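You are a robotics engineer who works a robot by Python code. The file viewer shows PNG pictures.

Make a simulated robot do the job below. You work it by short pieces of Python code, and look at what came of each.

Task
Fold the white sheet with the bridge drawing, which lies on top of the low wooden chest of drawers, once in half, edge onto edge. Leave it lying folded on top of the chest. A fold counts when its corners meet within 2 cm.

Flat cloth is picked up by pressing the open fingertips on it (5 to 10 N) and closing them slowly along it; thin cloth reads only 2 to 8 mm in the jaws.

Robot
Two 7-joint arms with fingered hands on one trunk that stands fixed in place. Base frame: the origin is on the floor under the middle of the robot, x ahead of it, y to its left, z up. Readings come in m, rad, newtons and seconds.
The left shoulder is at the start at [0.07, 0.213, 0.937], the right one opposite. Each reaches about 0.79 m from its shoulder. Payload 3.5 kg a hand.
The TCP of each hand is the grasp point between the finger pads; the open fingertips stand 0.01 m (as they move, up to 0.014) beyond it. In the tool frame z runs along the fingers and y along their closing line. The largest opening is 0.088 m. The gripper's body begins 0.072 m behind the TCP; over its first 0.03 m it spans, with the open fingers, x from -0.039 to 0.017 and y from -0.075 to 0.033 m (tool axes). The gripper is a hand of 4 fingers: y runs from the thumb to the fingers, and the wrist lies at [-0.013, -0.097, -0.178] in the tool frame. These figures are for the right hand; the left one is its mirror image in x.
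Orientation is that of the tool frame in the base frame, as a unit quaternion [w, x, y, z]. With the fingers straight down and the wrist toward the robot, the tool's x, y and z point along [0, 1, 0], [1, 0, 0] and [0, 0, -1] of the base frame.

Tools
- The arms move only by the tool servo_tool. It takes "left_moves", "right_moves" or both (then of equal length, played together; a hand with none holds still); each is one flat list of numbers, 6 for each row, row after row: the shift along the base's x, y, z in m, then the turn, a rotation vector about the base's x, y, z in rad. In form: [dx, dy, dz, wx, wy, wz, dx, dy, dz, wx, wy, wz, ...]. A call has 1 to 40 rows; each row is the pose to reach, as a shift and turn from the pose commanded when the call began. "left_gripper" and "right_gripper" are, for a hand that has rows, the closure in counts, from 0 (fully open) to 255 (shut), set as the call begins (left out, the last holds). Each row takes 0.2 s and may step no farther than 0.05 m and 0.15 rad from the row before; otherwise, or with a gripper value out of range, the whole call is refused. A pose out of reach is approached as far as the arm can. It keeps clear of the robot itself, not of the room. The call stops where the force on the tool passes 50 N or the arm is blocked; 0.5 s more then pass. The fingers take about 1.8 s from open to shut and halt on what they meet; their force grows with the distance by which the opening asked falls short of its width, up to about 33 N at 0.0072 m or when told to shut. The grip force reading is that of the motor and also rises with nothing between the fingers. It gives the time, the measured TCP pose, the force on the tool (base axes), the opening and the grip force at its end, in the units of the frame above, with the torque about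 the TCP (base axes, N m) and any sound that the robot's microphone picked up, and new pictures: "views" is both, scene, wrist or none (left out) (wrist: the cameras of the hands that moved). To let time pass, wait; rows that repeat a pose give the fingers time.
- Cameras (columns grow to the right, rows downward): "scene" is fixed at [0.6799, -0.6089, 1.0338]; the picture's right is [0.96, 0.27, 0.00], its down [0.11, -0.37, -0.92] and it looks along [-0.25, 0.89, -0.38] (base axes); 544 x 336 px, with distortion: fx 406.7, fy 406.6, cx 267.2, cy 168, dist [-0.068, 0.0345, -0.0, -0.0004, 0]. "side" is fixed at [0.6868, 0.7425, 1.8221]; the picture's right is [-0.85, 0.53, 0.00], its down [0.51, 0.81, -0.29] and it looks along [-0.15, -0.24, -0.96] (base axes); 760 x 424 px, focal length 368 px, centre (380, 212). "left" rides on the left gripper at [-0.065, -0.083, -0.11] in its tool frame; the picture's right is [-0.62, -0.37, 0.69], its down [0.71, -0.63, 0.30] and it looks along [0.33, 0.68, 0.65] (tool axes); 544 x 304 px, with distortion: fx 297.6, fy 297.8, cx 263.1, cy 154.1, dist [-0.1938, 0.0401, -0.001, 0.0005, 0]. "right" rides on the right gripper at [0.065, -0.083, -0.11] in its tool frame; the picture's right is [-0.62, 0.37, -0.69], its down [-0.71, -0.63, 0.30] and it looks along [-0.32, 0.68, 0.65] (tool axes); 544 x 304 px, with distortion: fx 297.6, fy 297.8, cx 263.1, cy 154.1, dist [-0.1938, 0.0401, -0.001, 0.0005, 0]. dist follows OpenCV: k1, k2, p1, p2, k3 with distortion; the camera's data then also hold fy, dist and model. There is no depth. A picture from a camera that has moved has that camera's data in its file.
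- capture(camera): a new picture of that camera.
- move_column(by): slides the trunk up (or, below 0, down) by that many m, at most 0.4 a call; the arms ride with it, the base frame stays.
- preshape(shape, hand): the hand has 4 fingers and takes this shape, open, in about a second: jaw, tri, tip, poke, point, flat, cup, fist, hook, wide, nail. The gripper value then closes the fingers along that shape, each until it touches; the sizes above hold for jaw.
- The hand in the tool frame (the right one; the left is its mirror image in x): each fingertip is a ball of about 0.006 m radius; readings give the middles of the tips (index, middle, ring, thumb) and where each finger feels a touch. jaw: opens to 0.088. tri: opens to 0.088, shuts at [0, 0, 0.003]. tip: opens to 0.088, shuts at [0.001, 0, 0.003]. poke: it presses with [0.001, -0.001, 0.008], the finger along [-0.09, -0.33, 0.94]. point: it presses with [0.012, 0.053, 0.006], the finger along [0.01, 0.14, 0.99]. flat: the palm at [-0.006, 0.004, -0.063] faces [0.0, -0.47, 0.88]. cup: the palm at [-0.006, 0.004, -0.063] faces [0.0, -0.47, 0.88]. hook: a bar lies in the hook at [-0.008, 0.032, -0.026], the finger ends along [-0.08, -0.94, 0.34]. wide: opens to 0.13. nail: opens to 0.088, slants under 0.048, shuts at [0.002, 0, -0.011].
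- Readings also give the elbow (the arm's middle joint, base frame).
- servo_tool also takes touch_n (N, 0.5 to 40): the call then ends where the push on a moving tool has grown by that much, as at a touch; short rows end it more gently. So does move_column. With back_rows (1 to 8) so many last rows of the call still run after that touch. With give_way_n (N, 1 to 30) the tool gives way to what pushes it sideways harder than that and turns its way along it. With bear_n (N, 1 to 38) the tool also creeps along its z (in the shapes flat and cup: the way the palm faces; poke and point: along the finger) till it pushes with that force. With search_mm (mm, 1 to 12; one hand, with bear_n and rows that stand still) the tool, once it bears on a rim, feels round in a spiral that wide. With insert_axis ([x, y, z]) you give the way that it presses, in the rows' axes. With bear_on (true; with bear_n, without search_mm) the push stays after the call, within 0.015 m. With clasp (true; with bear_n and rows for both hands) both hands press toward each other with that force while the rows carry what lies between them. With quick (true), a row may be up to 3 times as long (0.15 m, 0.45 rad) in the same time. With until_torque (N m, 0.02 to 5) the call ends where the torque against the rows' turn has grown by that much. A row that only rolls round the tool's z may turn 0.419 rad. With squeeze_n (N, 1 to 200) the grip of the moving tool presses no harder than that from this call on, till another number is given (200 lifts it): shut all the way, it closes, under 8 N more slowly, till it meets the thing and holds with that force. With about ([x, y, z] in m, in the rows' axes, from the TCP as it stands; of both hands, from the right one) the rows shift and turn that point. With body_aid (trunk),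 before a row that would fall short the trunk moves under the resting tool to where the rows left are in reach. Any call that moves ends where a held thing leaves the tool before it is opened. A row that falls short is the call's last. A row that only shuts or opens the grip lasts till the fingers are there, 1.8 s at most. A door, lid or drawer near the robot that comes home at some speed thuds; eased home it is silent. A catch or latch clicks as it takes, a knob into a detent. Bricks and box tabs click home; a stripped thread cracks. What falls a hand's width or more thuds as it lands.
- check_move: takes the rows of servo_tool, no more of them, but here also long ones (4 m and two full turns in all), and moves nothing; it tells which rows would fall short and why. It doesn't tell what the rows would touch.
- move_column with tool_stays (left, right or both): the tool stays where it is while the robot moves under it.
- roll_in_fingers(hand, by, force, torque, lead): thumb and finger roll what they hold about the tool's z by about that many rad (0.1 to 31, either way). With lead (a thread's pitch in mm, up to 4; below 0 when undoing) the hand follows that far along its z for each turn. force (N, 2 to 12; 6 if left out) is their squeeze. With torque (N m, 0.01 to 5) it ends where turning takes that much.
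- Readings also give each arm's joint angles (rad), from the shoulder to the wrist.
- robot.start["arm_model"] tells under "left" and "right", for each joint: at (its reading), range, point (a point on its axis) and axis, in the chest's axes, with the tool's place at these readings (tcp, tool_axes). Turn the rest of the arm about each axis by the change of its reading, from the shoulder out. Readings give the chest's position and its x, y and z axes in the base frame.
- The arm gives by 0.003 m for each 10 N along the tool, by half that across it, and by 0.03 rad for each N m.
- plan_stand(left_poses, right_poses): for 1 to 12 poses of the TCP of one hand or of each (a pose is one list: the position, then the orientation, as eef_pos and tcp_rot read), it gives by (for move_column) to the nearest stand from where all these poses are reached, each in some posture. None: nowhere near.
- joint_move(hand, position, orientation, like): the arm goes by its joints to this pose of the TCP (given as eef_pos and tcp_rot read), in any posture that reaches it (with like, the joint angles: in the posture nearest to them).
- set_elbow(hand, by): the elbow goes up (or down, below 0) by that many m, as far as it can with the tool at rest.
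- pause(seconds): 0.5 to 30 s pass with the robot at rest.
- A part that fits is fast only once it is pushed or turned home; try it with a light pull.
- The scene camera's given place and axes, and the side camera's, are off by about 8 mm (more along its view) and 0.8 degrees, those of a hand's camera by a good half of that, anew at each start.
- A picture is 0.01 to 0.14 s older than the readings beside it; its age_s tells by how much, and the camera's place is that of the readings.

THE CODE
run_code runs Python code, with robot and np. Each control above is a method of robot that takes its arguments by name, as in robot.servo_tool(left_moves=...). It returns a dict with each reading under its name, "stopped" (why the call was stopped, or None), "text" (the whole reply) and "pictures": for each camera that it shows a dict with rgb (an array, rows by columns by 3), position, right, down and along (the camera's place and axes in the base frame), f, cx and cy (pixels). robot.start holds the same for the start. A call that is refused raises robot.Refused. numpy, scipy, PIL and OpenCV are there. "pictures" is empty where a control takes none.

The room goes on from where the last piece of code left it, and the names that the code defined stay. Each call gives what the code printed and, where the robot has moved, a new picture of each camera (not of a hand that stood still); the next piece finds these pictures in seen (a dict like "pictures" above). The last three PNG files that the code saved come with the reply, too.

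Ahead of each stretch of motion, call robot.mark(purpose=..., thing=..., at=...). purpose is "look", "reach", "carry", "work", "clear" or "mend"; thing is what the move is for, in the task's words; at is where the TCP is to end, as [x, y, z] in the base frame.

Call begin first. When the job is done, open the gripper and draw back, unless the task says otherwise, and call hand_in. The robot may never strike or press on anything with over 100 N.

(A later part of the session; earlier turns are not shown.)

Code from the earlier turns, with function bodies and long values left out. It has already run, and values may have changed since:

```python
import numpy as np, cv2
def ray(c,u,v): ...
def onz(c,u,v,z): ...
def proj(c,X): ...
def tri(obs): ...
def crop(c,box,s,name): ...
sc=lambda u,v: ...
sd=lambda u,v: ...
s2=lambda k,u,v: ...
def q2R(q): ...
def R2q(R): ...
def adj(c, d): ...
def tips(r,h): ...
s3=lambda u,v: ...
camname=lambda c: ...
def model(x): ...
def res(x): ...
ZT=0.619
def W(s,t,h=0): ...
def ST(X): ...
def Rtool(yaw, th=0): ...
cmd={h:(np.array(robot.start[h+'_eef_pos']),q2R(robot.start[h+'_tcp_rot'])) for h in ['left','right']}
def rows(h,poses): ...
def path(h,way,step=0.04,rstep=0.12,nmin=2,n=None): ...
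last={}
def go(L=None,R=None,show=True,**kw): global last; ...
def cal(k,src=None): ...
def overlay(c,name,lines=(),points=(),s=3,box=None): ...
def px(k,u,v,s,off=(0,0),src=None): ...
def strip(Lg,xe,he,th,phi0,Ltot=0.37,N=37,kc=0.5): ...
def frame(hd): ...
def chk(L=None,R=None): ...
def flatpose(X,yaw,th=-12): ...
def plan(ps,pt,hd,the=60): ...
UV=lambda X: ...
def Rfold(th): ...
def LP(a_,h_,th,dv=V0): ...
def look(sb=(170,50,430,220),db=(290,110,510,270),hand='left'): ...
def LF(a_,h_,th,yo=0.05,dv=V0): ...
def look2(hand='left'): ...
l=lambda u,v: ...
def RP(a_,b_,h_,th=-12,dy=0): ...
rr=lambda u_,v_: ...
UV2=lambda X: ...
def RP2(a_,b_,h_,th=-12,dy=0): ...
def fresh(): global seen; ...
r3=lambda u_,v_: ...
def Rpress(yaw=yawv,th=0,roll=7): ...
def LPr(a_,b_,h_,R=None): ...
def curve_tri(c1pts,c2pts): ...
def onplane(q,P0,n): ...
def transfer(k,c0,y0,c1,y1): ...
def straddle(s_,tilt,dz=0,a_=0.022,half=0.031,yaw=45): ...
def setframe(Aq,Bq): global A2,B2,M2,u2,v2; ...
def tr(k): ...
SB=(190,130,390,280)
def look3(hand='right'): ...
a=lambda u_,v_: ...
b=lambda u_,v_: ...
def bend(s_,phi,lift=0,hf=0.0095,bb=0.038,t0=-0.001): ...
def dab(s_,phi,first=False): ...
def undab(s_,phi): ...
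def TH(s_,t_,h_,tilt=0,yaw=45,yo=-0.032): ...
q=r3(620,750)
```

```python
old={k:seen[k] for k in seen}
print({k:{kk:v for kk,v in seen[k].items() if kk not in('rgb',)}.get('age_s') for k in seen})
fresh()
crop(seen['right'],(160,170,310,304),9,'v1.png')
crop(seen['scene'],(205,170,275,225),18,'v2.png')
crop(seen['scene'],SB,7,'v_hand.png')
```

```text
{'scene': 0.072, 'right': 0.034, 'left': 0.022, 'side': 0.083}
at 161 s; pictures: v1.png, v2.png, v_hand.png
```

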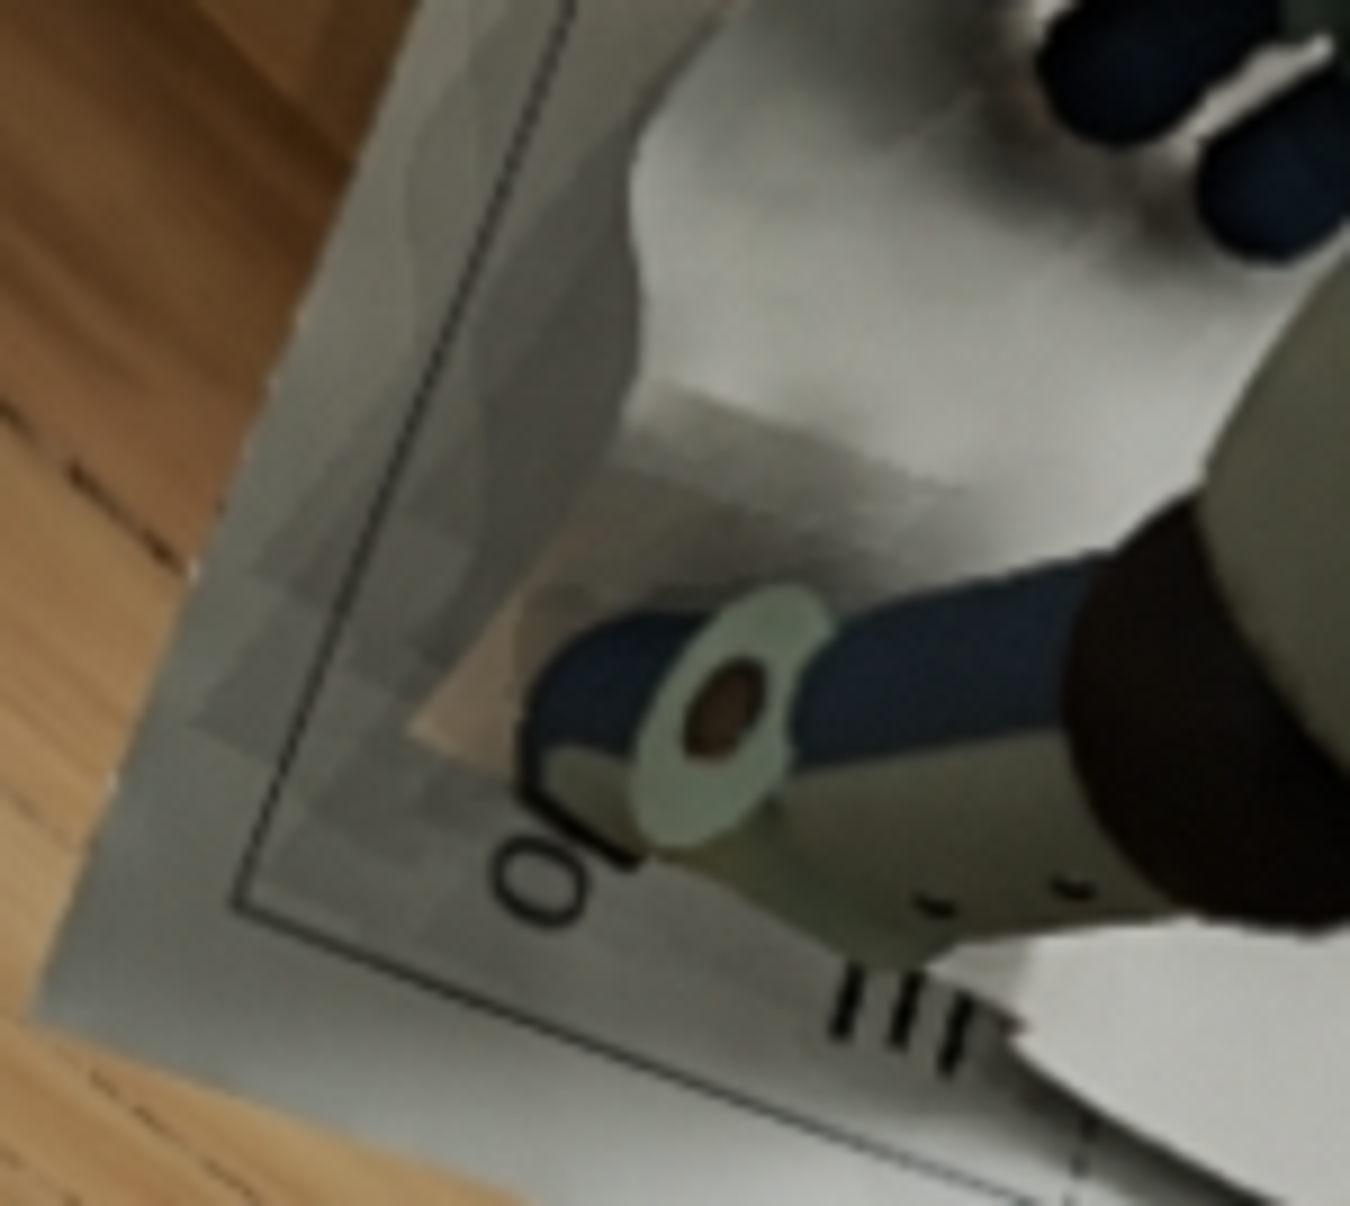

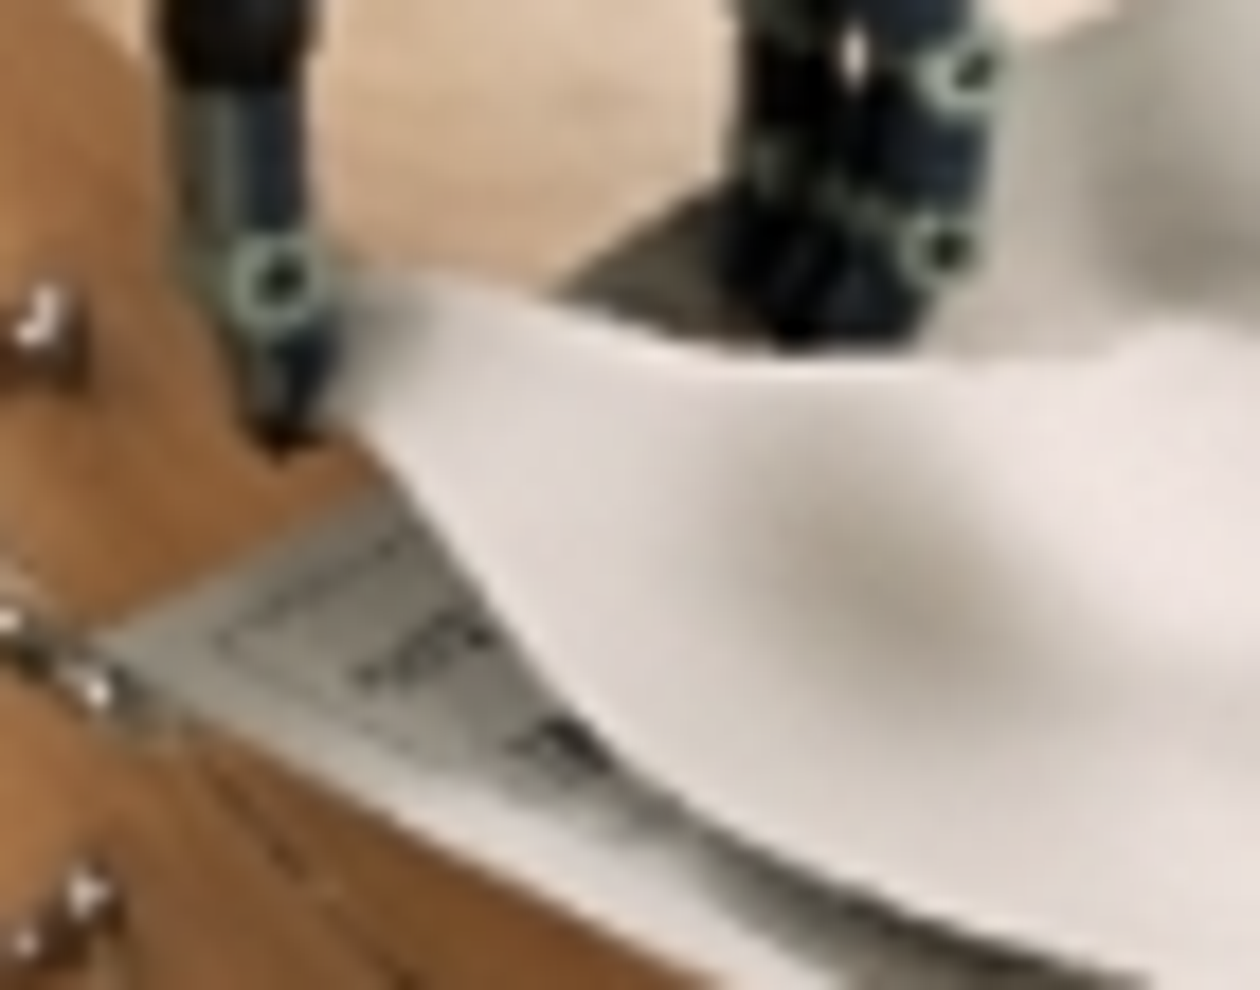

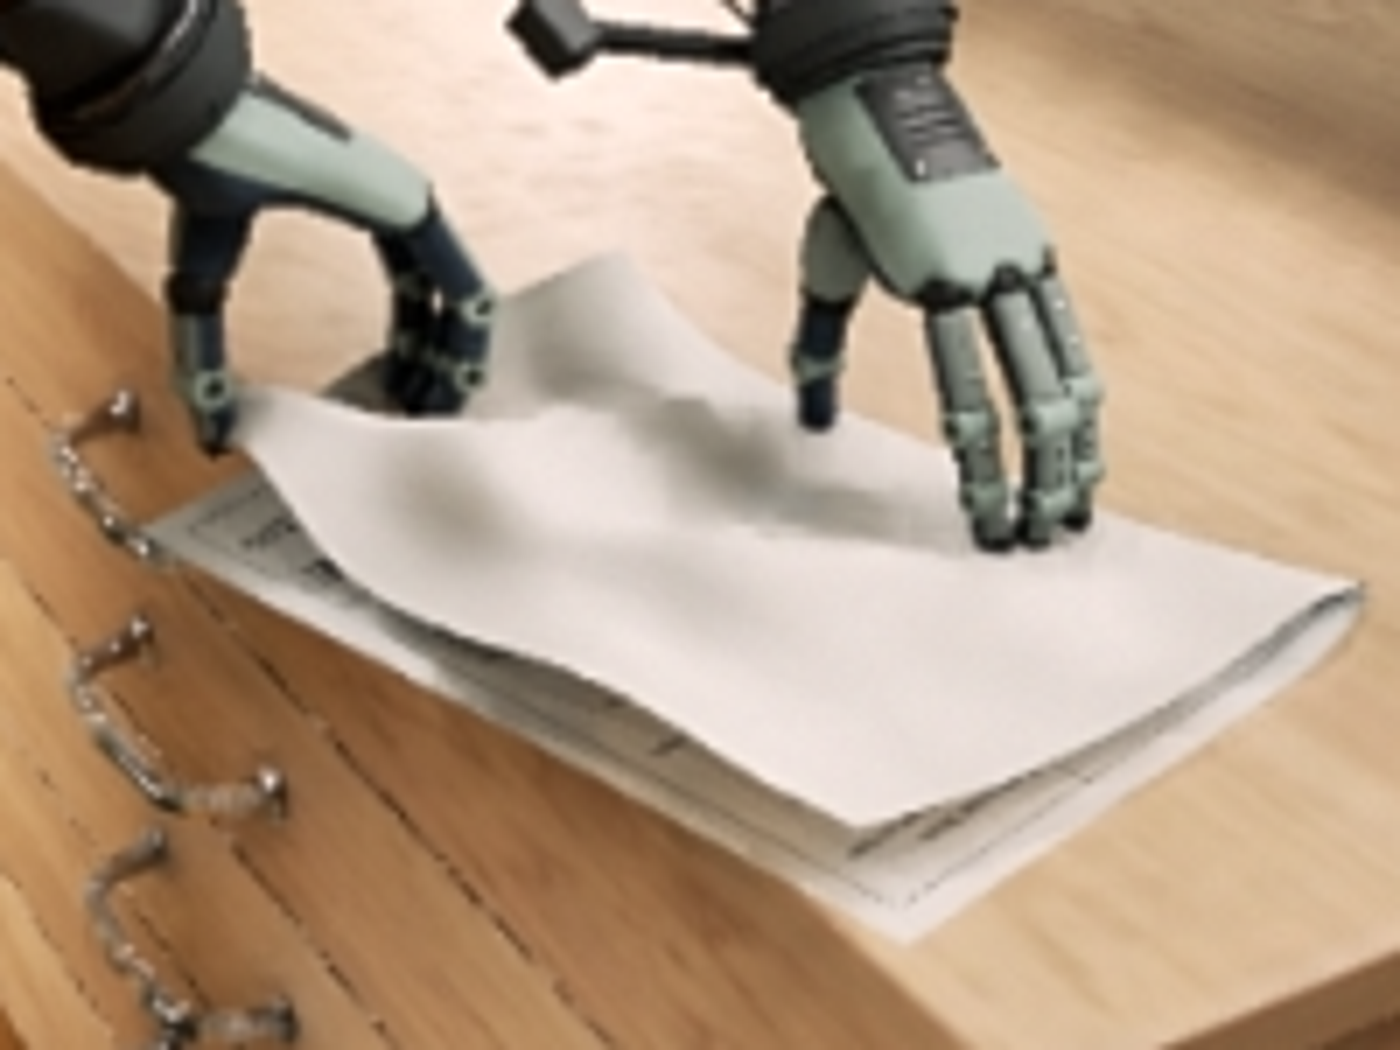

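```python
p,R=cmd['right']
d=W(-0.004,-0.011,-0.006)-W(0,0,0)
robot.mark(purpose='mend',thing='white sheet with the bridge drawing',at=[float(x) for x in p+d])
r=go(R=path('right',[(p+d,R)],n=4)+[(p+d,R)]*2,right_gripper=40)
fresh()
crop(seen['right'],(0,0,544,304),3,'v_hand.png')
crop(seen['scene'],(205,170,275,225),18,'v2.png')
crop(seen['scene'],SB,7,'v1.png')
```

```text
right st [ 0.3307 -0.0265  0.0255] tips [[0.3357, 0.0164, 0.0226], [0.3204, 0.0172, 0.0229], [0.3083, 0.0165, 0.0252], [0.3313, -0.0714, 0.022]]
time: 162.3
left_eef_pos: [0.5718, 0.1701, 0.6287]
left_tcp_rot: [0.004, 0.922, 0.388, 0.003]
left_ft_force: [1.3, -0.5, 4.1]
left_mean force: [0.2, 0.0, 3.97]
left_wrist_torque: [0.01, -0.02, 0.03]
left_width: 0.0766
left_grasp_force: 0.0
left_shape: jaw
left_fingertips: [[-0.0051, 0.0501, 0.0018], [0.0096, 0.0498, 0.0033], [0.0229, 0.0516, -0.0001], [-0.001, -0.0451, 0.0013]]
left_joint angles: [2.014, 0.009, -0.257, 1.513, -0.698, 0.009, -0.66]
left_elbow: [0.347, 0.2239, 1.0414]
right_eef_pos: [0.3929, 0.1117, 0.6445]
right_tcp_rot: [0.003, 0.382, 0.924, 0.004]
right_ft_force: [-0.4, 0.3, -0.3]
right_mean force: [-0.26, 0.42, 0.42]
right_wrist_torque: [0.0, 0.02, 0.04]
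right_width: 0.076
right_grasp_force: 0.1
right_shape: jaw
right_fingertips: [[0.0049, 0.0429, 0.0033], [-0.0104, 0.0437, 0.003], [-0.0225, 0.043, 0.0008], [0.0007, -0.0449, 0.0031]]
right_joint angles: [1.623, 0.073, 1.312, 1.906, 0.932, 0.583, -0.66]
right_elbow: [0.3696, -0.2067, 0.9478]
right joints allow a turn about the tool's z of: [0.698, -2.094]
trunk travel left (down, up): [-0.5, 0.34]
chest position: [0.0038, 0.0022, 0.9383]
chest axes: [[1.0, 0.0, -0.0031], [0.0, 1.0, -0.0006], [0.0031, 0.0006, 1.0]]
at 163 s; pictures: scene, right, side, v_hand.png, v2.png, v1.png
```

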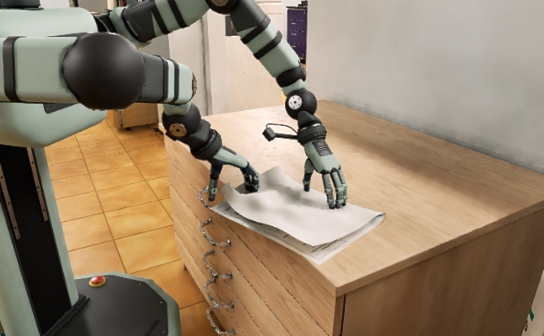

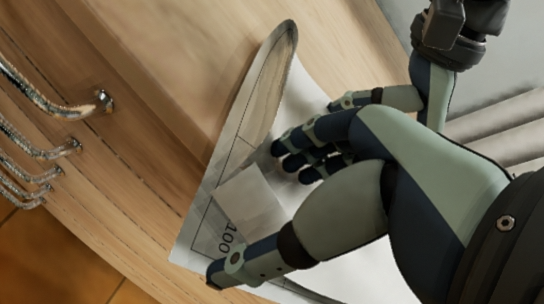

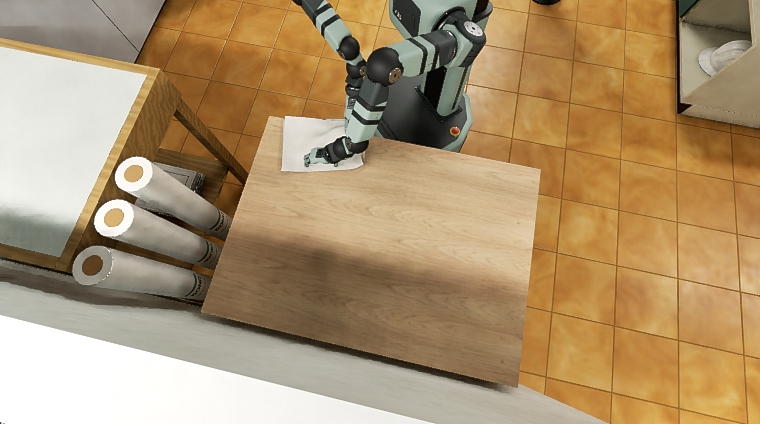

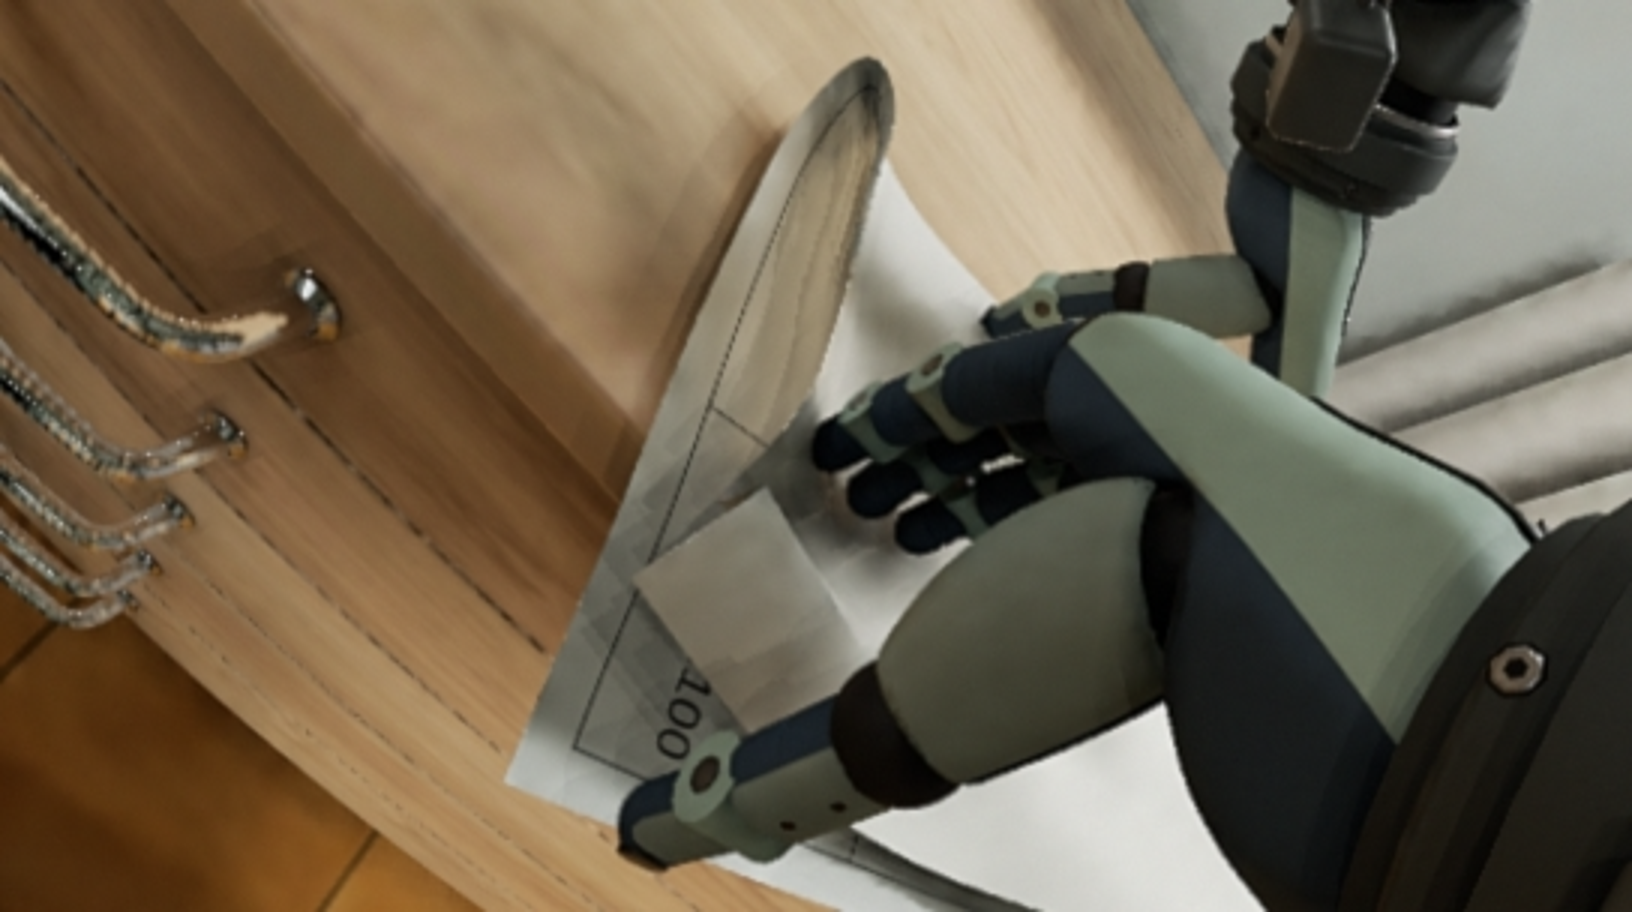

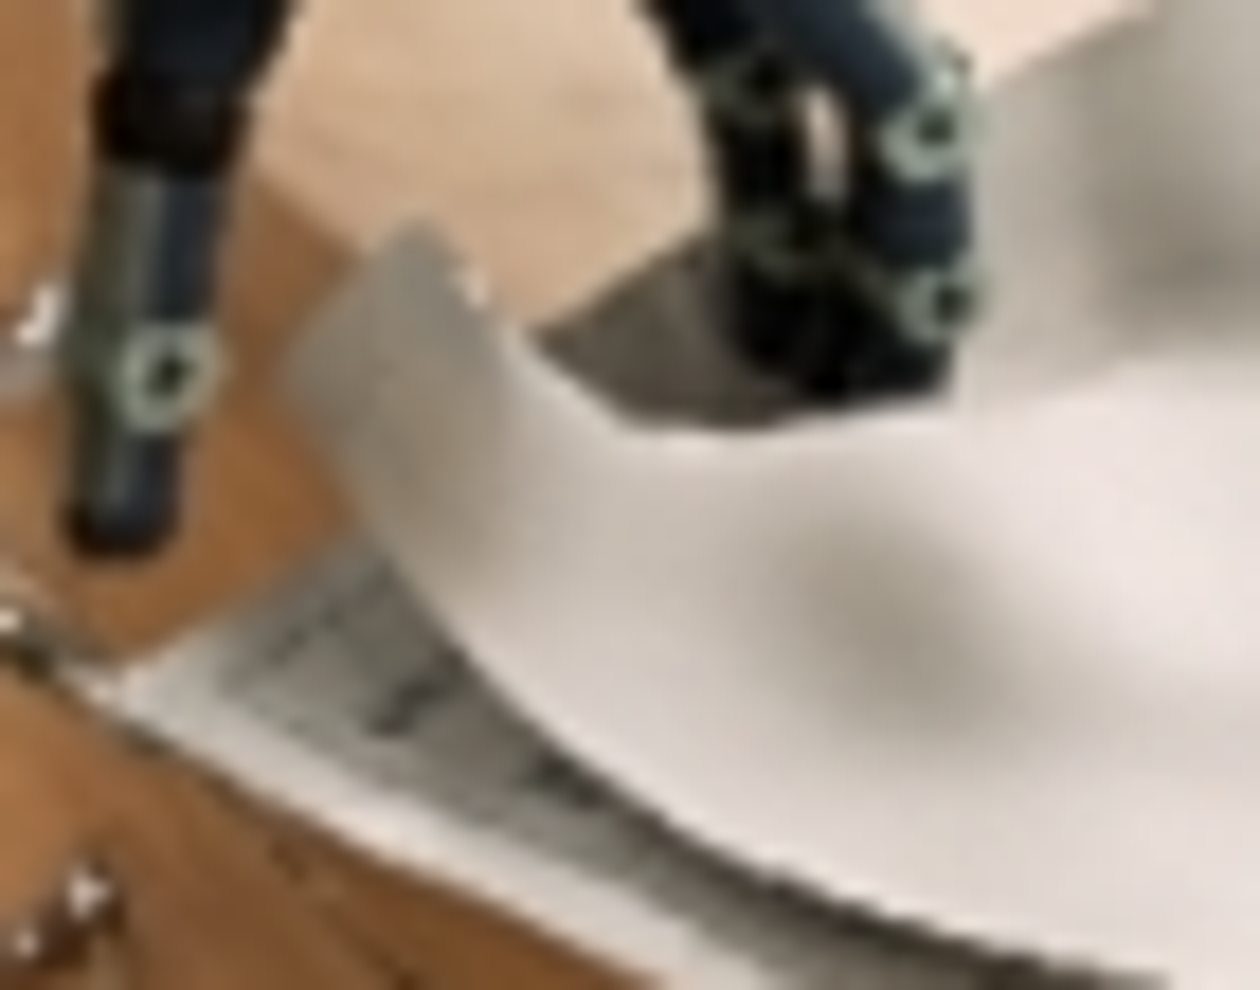

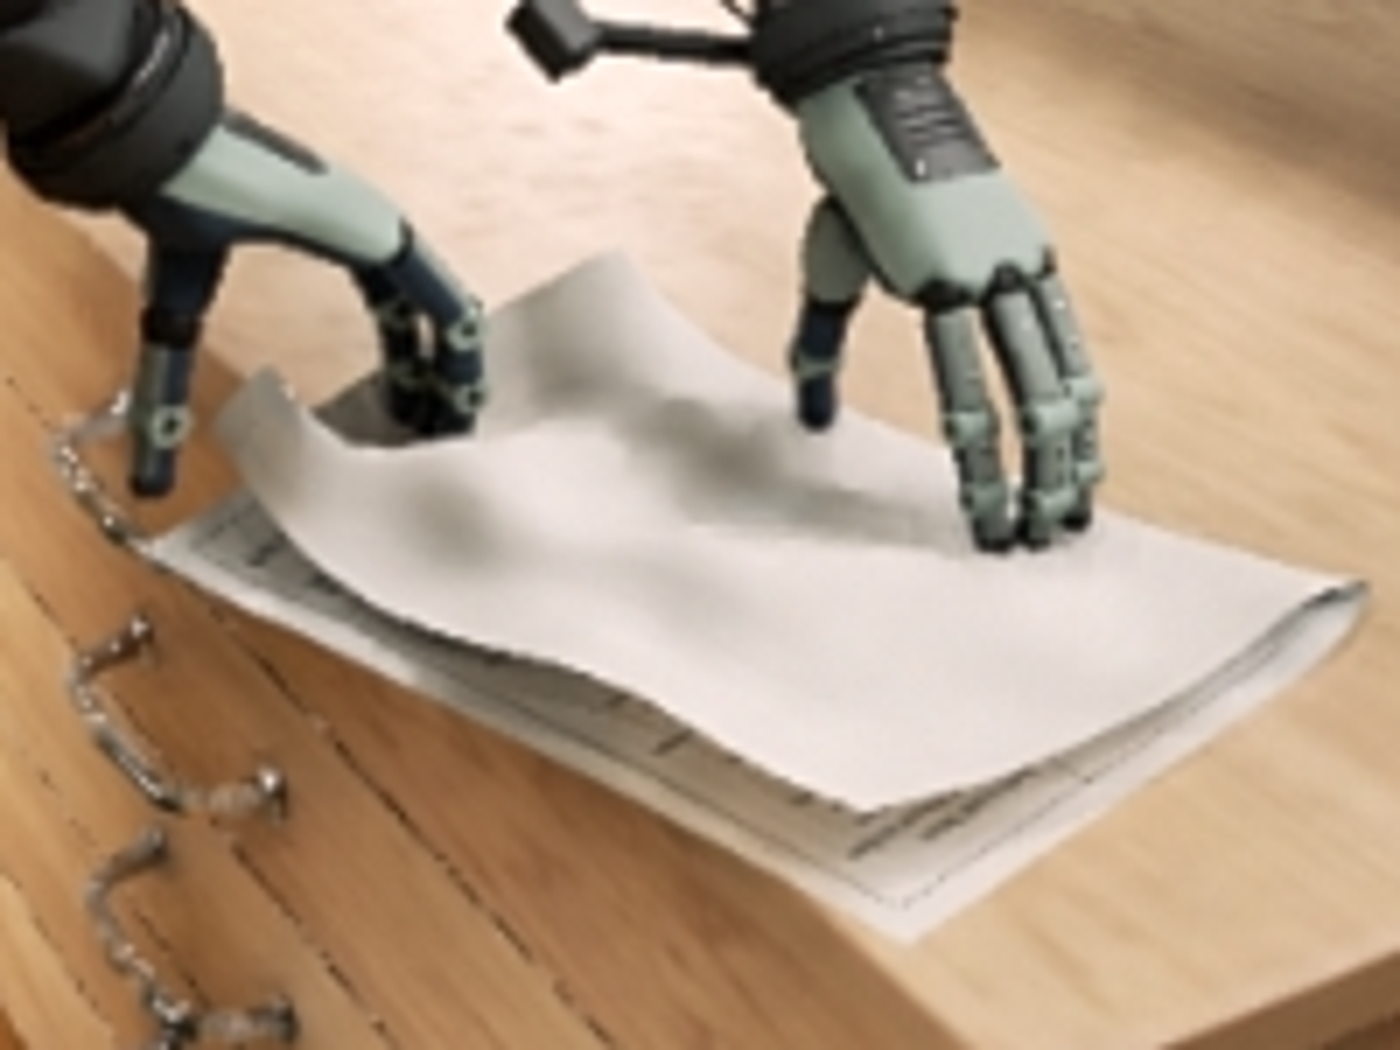

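```python
fresh()
crop(seen['right'],(190,120,330,260),9,'v_hand.png')
crop(seen['scene'],(205,170,275,225),18,'v2.png')
s18=lambda u,v:px('scene',u,v,18,(205,170))
for n,o in dict(D=[r3(635,580),s18(280,375)],peak=[r3(768,488),s18(420,215)],A=[r3(507,782),s18(105,695)],K=[r3(872,58),a(620,250)]).items():
    X,e=tri(o);print(n,np.round(ST(X),4),e)
```

```text
D [ 0.3567 -0.039   0.0193] [np.float64(0.0004), np.float64(0.0004)]
peak [ 0.3536 -0.0208  0.0379] [np.float64(0.0), np.float64(0.0)]
A [ 0.3444 -0.0683 -0.0106] [np.float64(0.0003), np.float64(0.0003)]
K [0.3911 0.1275 0.0315] [np.float64(0.0003), np.float64(0.0003)]
at 165 s; pictures: v_hand.png, v2.png
```

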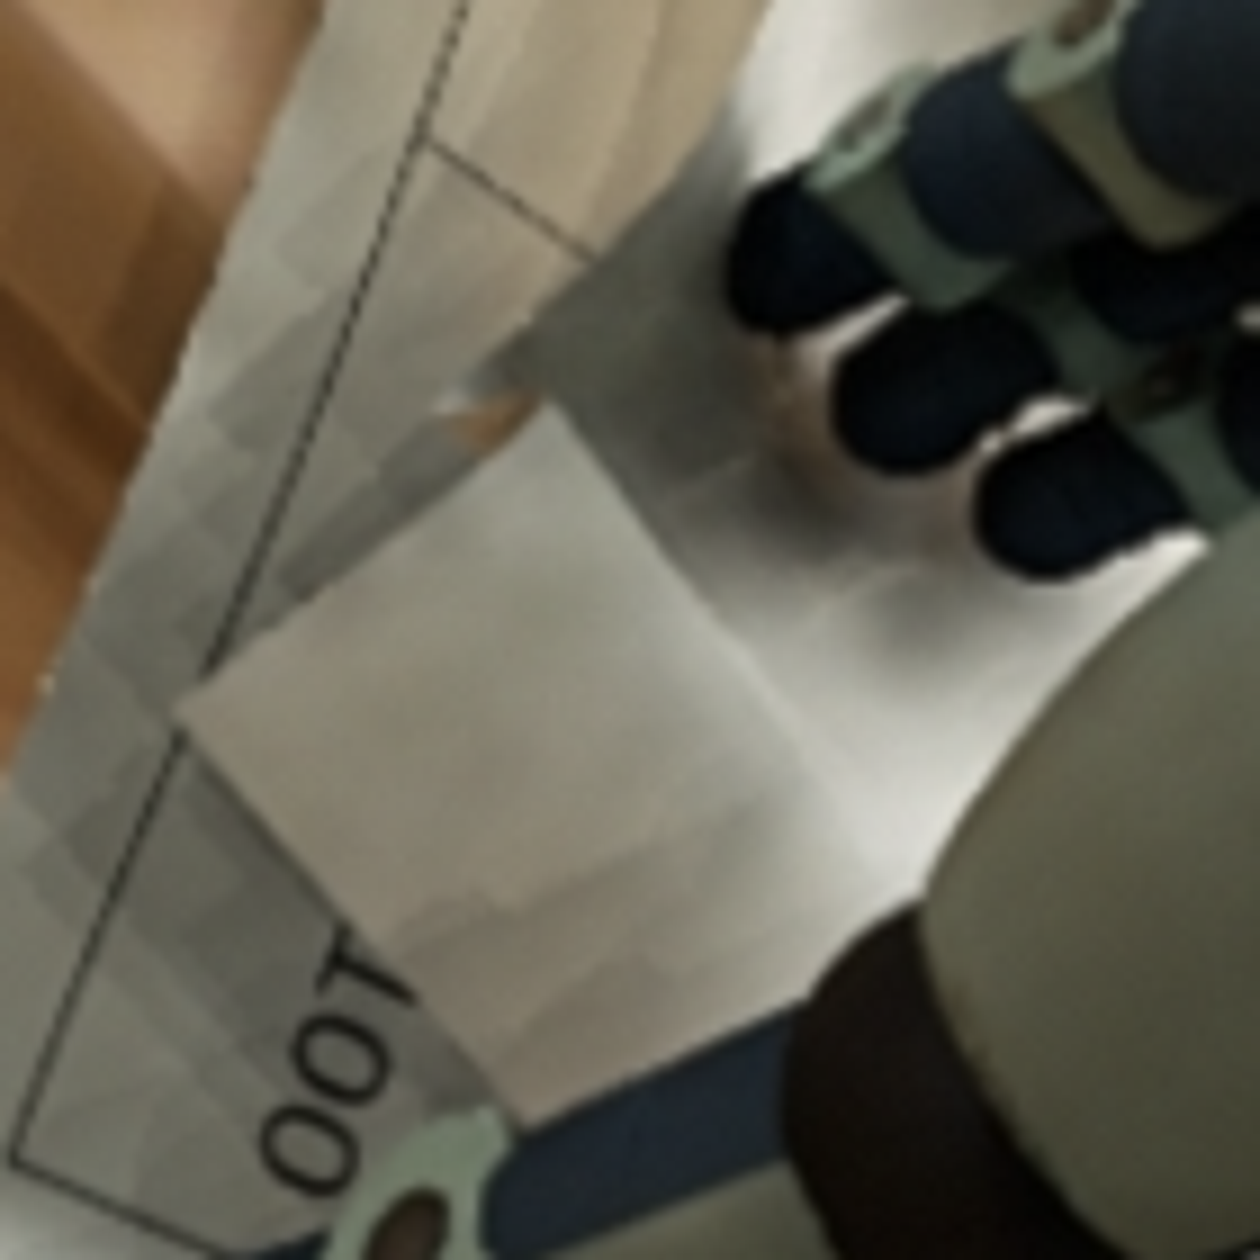

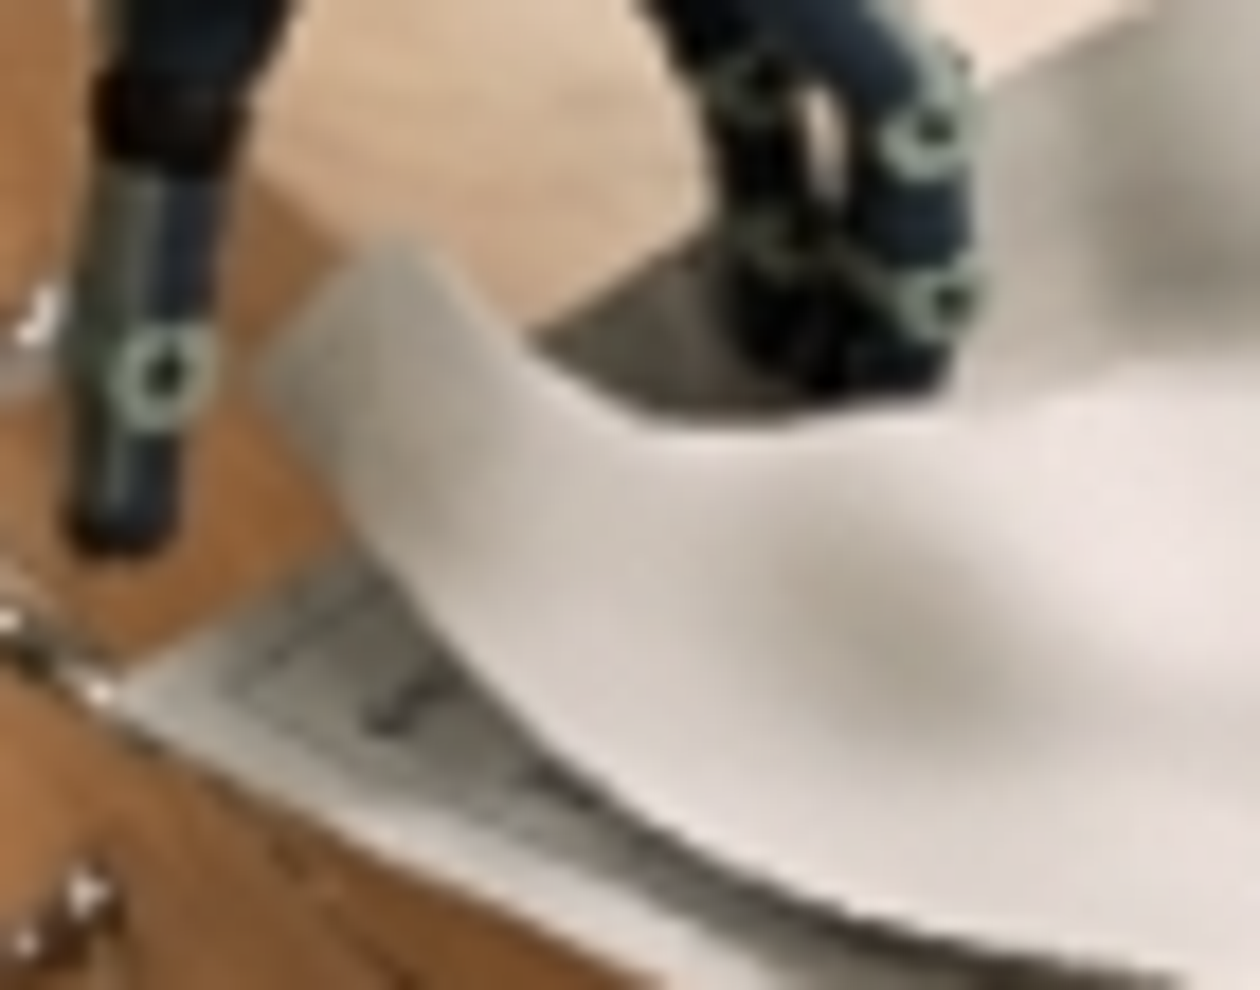

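```python
p,R=cmd['right']
d1=W(0,-0.004,0.03)-W(0,0,0);d2=W(-0.01,-0.025,0.075)-W(0,0,0)
robot.mark(purpose='clear',thing='white sheet with the bridge drawing',at=[float(x) for x in p+d2])
r=go(R=path('right',[(p+d1,R),(p+d2,R)],step=0.02),show=False)
print(r['right_ft_force'],r['left_ft_force'])
r=robot.pause(seconds=3)
fresh();look3('right')
```

```text
[0.0, 0.9, 0.6] [-0.1, 0.9, 3.4]
at 170 s; pictures: scene, right, side, v1.png, v2.png, v_hand.png
```

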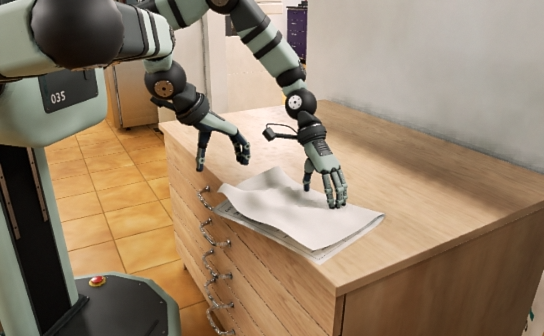

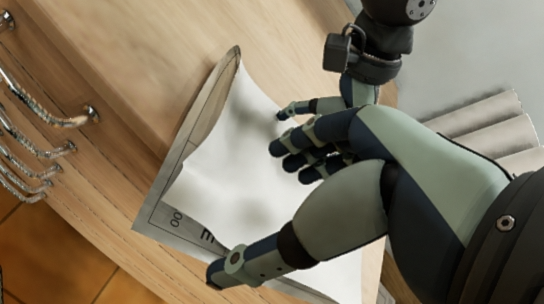

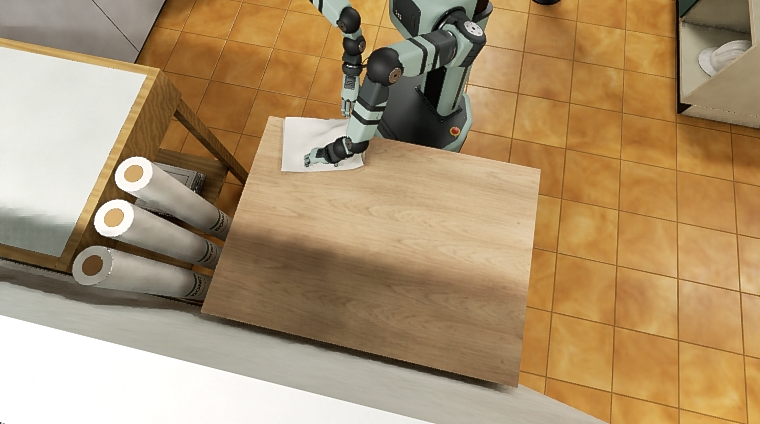

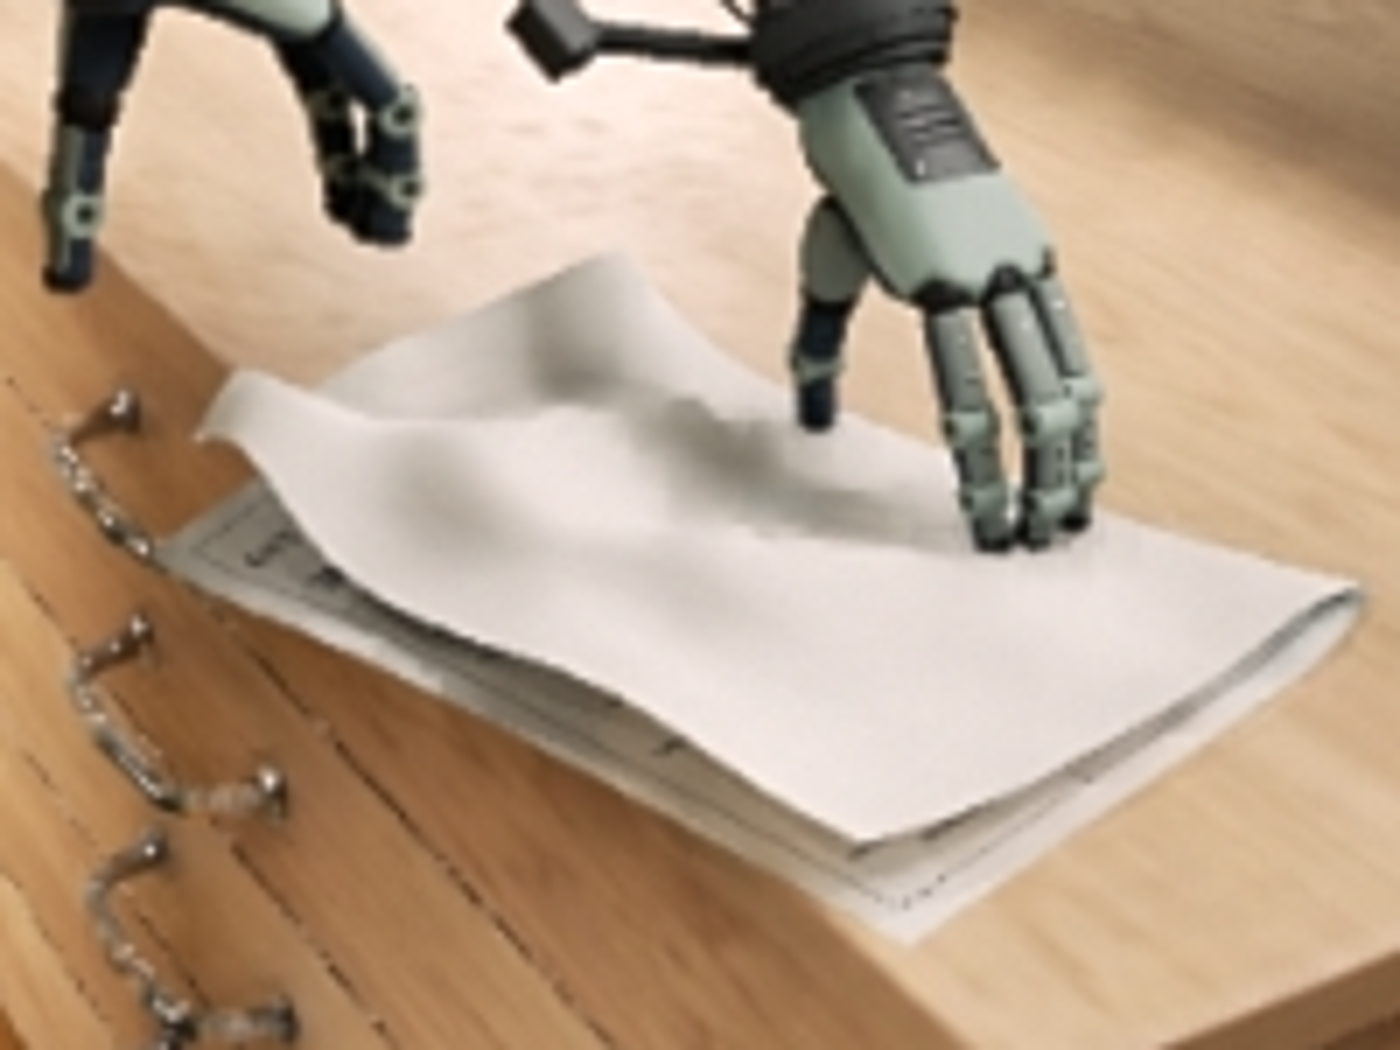

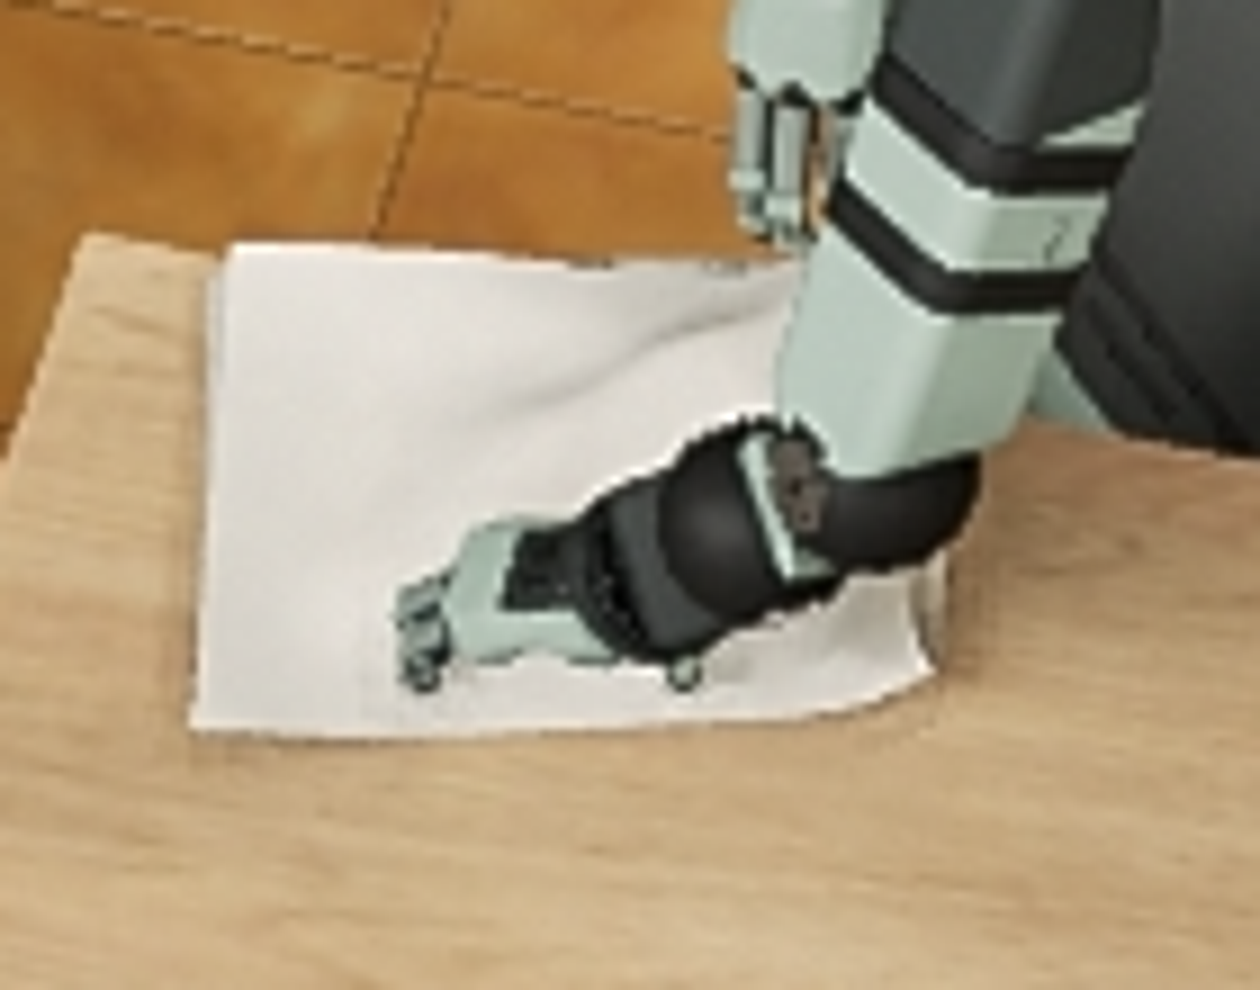

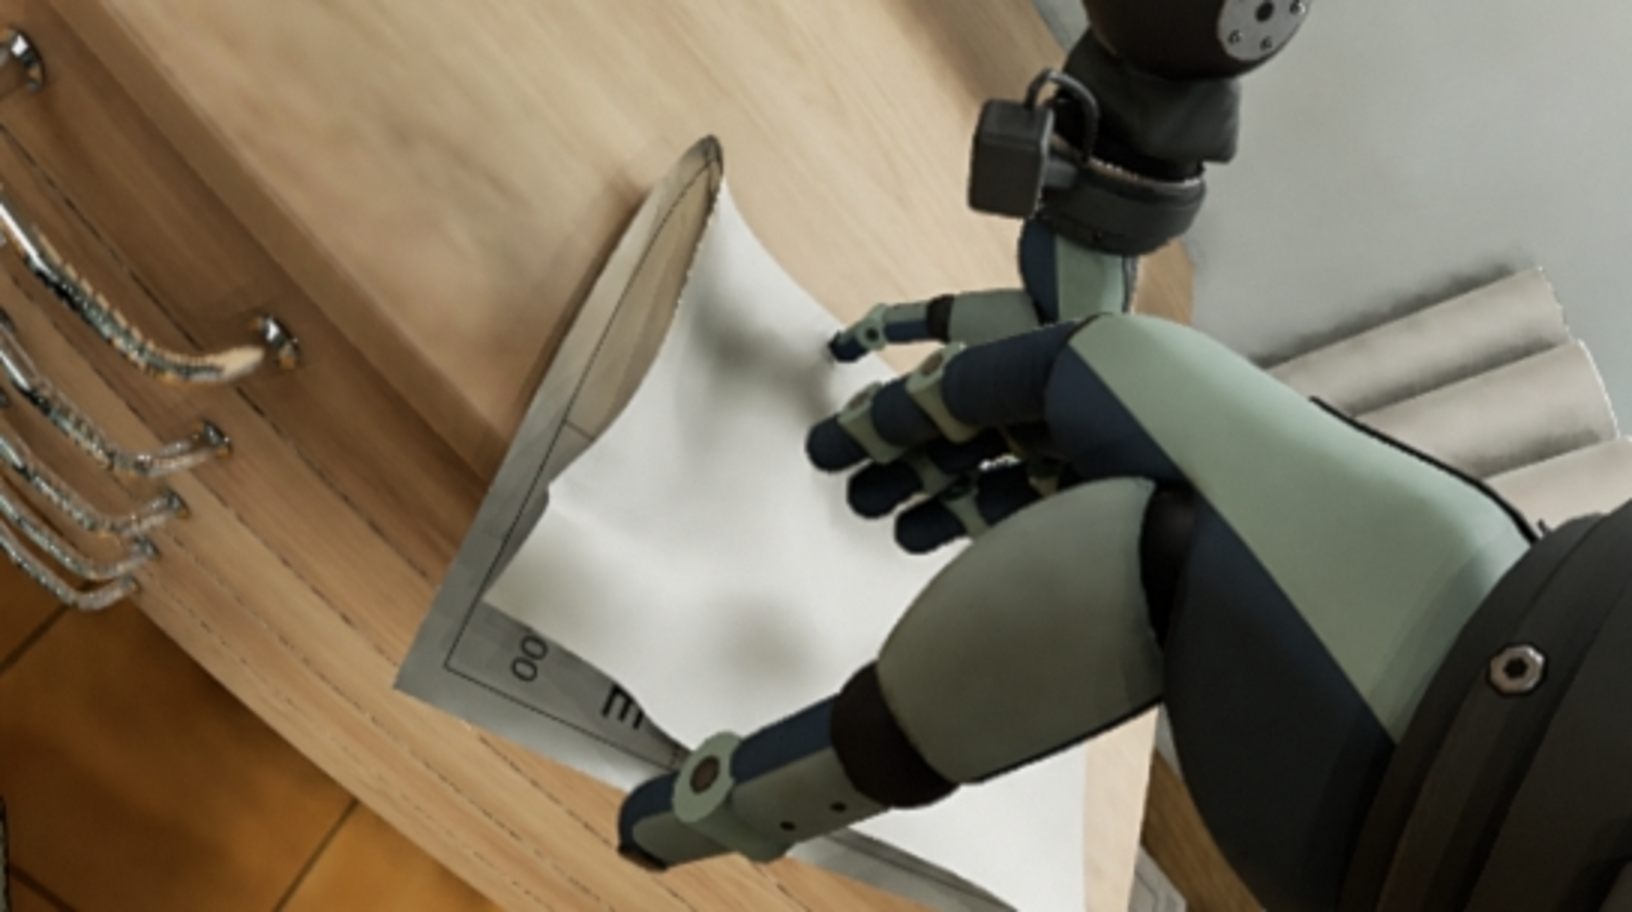

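```python
fresh()
P={}
for n,o in dict(D=[r3(484,600),a(197,437)],peak=[r3(550,488),a(243,369)],A=[r3(396,686),a(155,552)],K=[r3(712,135),a(618,250),b(932,672)],C=[a(866,840),b(231,243)],B=[a(908,942),b(207,275)],K2=[a(1362,585),b(192,727)]).items():
    X,e=tri(o);P[n]=X;print(n,np.round(ST(X),4),e)
print(np.linalg.norm(P['D']-P['A']),np.linalg.norm(P['C']-P['B']),np.linalg.norm(P['C']-P['D']),np.linalg.norm(P['A']-P['B']))
crop(seen['right'],(110,30,330,290),5,'v_hand.png')
crop(seen['scene'],(205,155,305,230),14,'v1.png')
crop(seen['scene'],(280,195,390,275),13,'v2.png')
```

```text
D [ 0.3469 -0.0486  0.0219] [np.float64(0.0005), np.float64(0.0005)]
peak [ 0.3553 -0.0271  0.0379] [np.float64(0.0017), np.float64(0.0017)]
A [ 0.3433 -0.0662 -0.0116] [np.float64(0.0008), np.float64(0.0008)]
K [0.3913 0.1289 0.0304] [np.float64(0.0004), np.float64(0.0019), np.float64(0.002)]
C [0.0697 0.0049 0.0232] [np.float64(0.0003), np.float64(0.0003)]
B [0.0555 0.0091 0.0014] [np.float64(0.001), np.float64(0.001)]
K2 [0.113  0.2071 0.0142] [np.float64(0.001), np.float64(0.001)]
0.03796576978922364 0.026376062384081737 0.2823588992319555 0.2977242690757625
at 172 s; pictures: v_hand.png, v1.png, v2.png
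```

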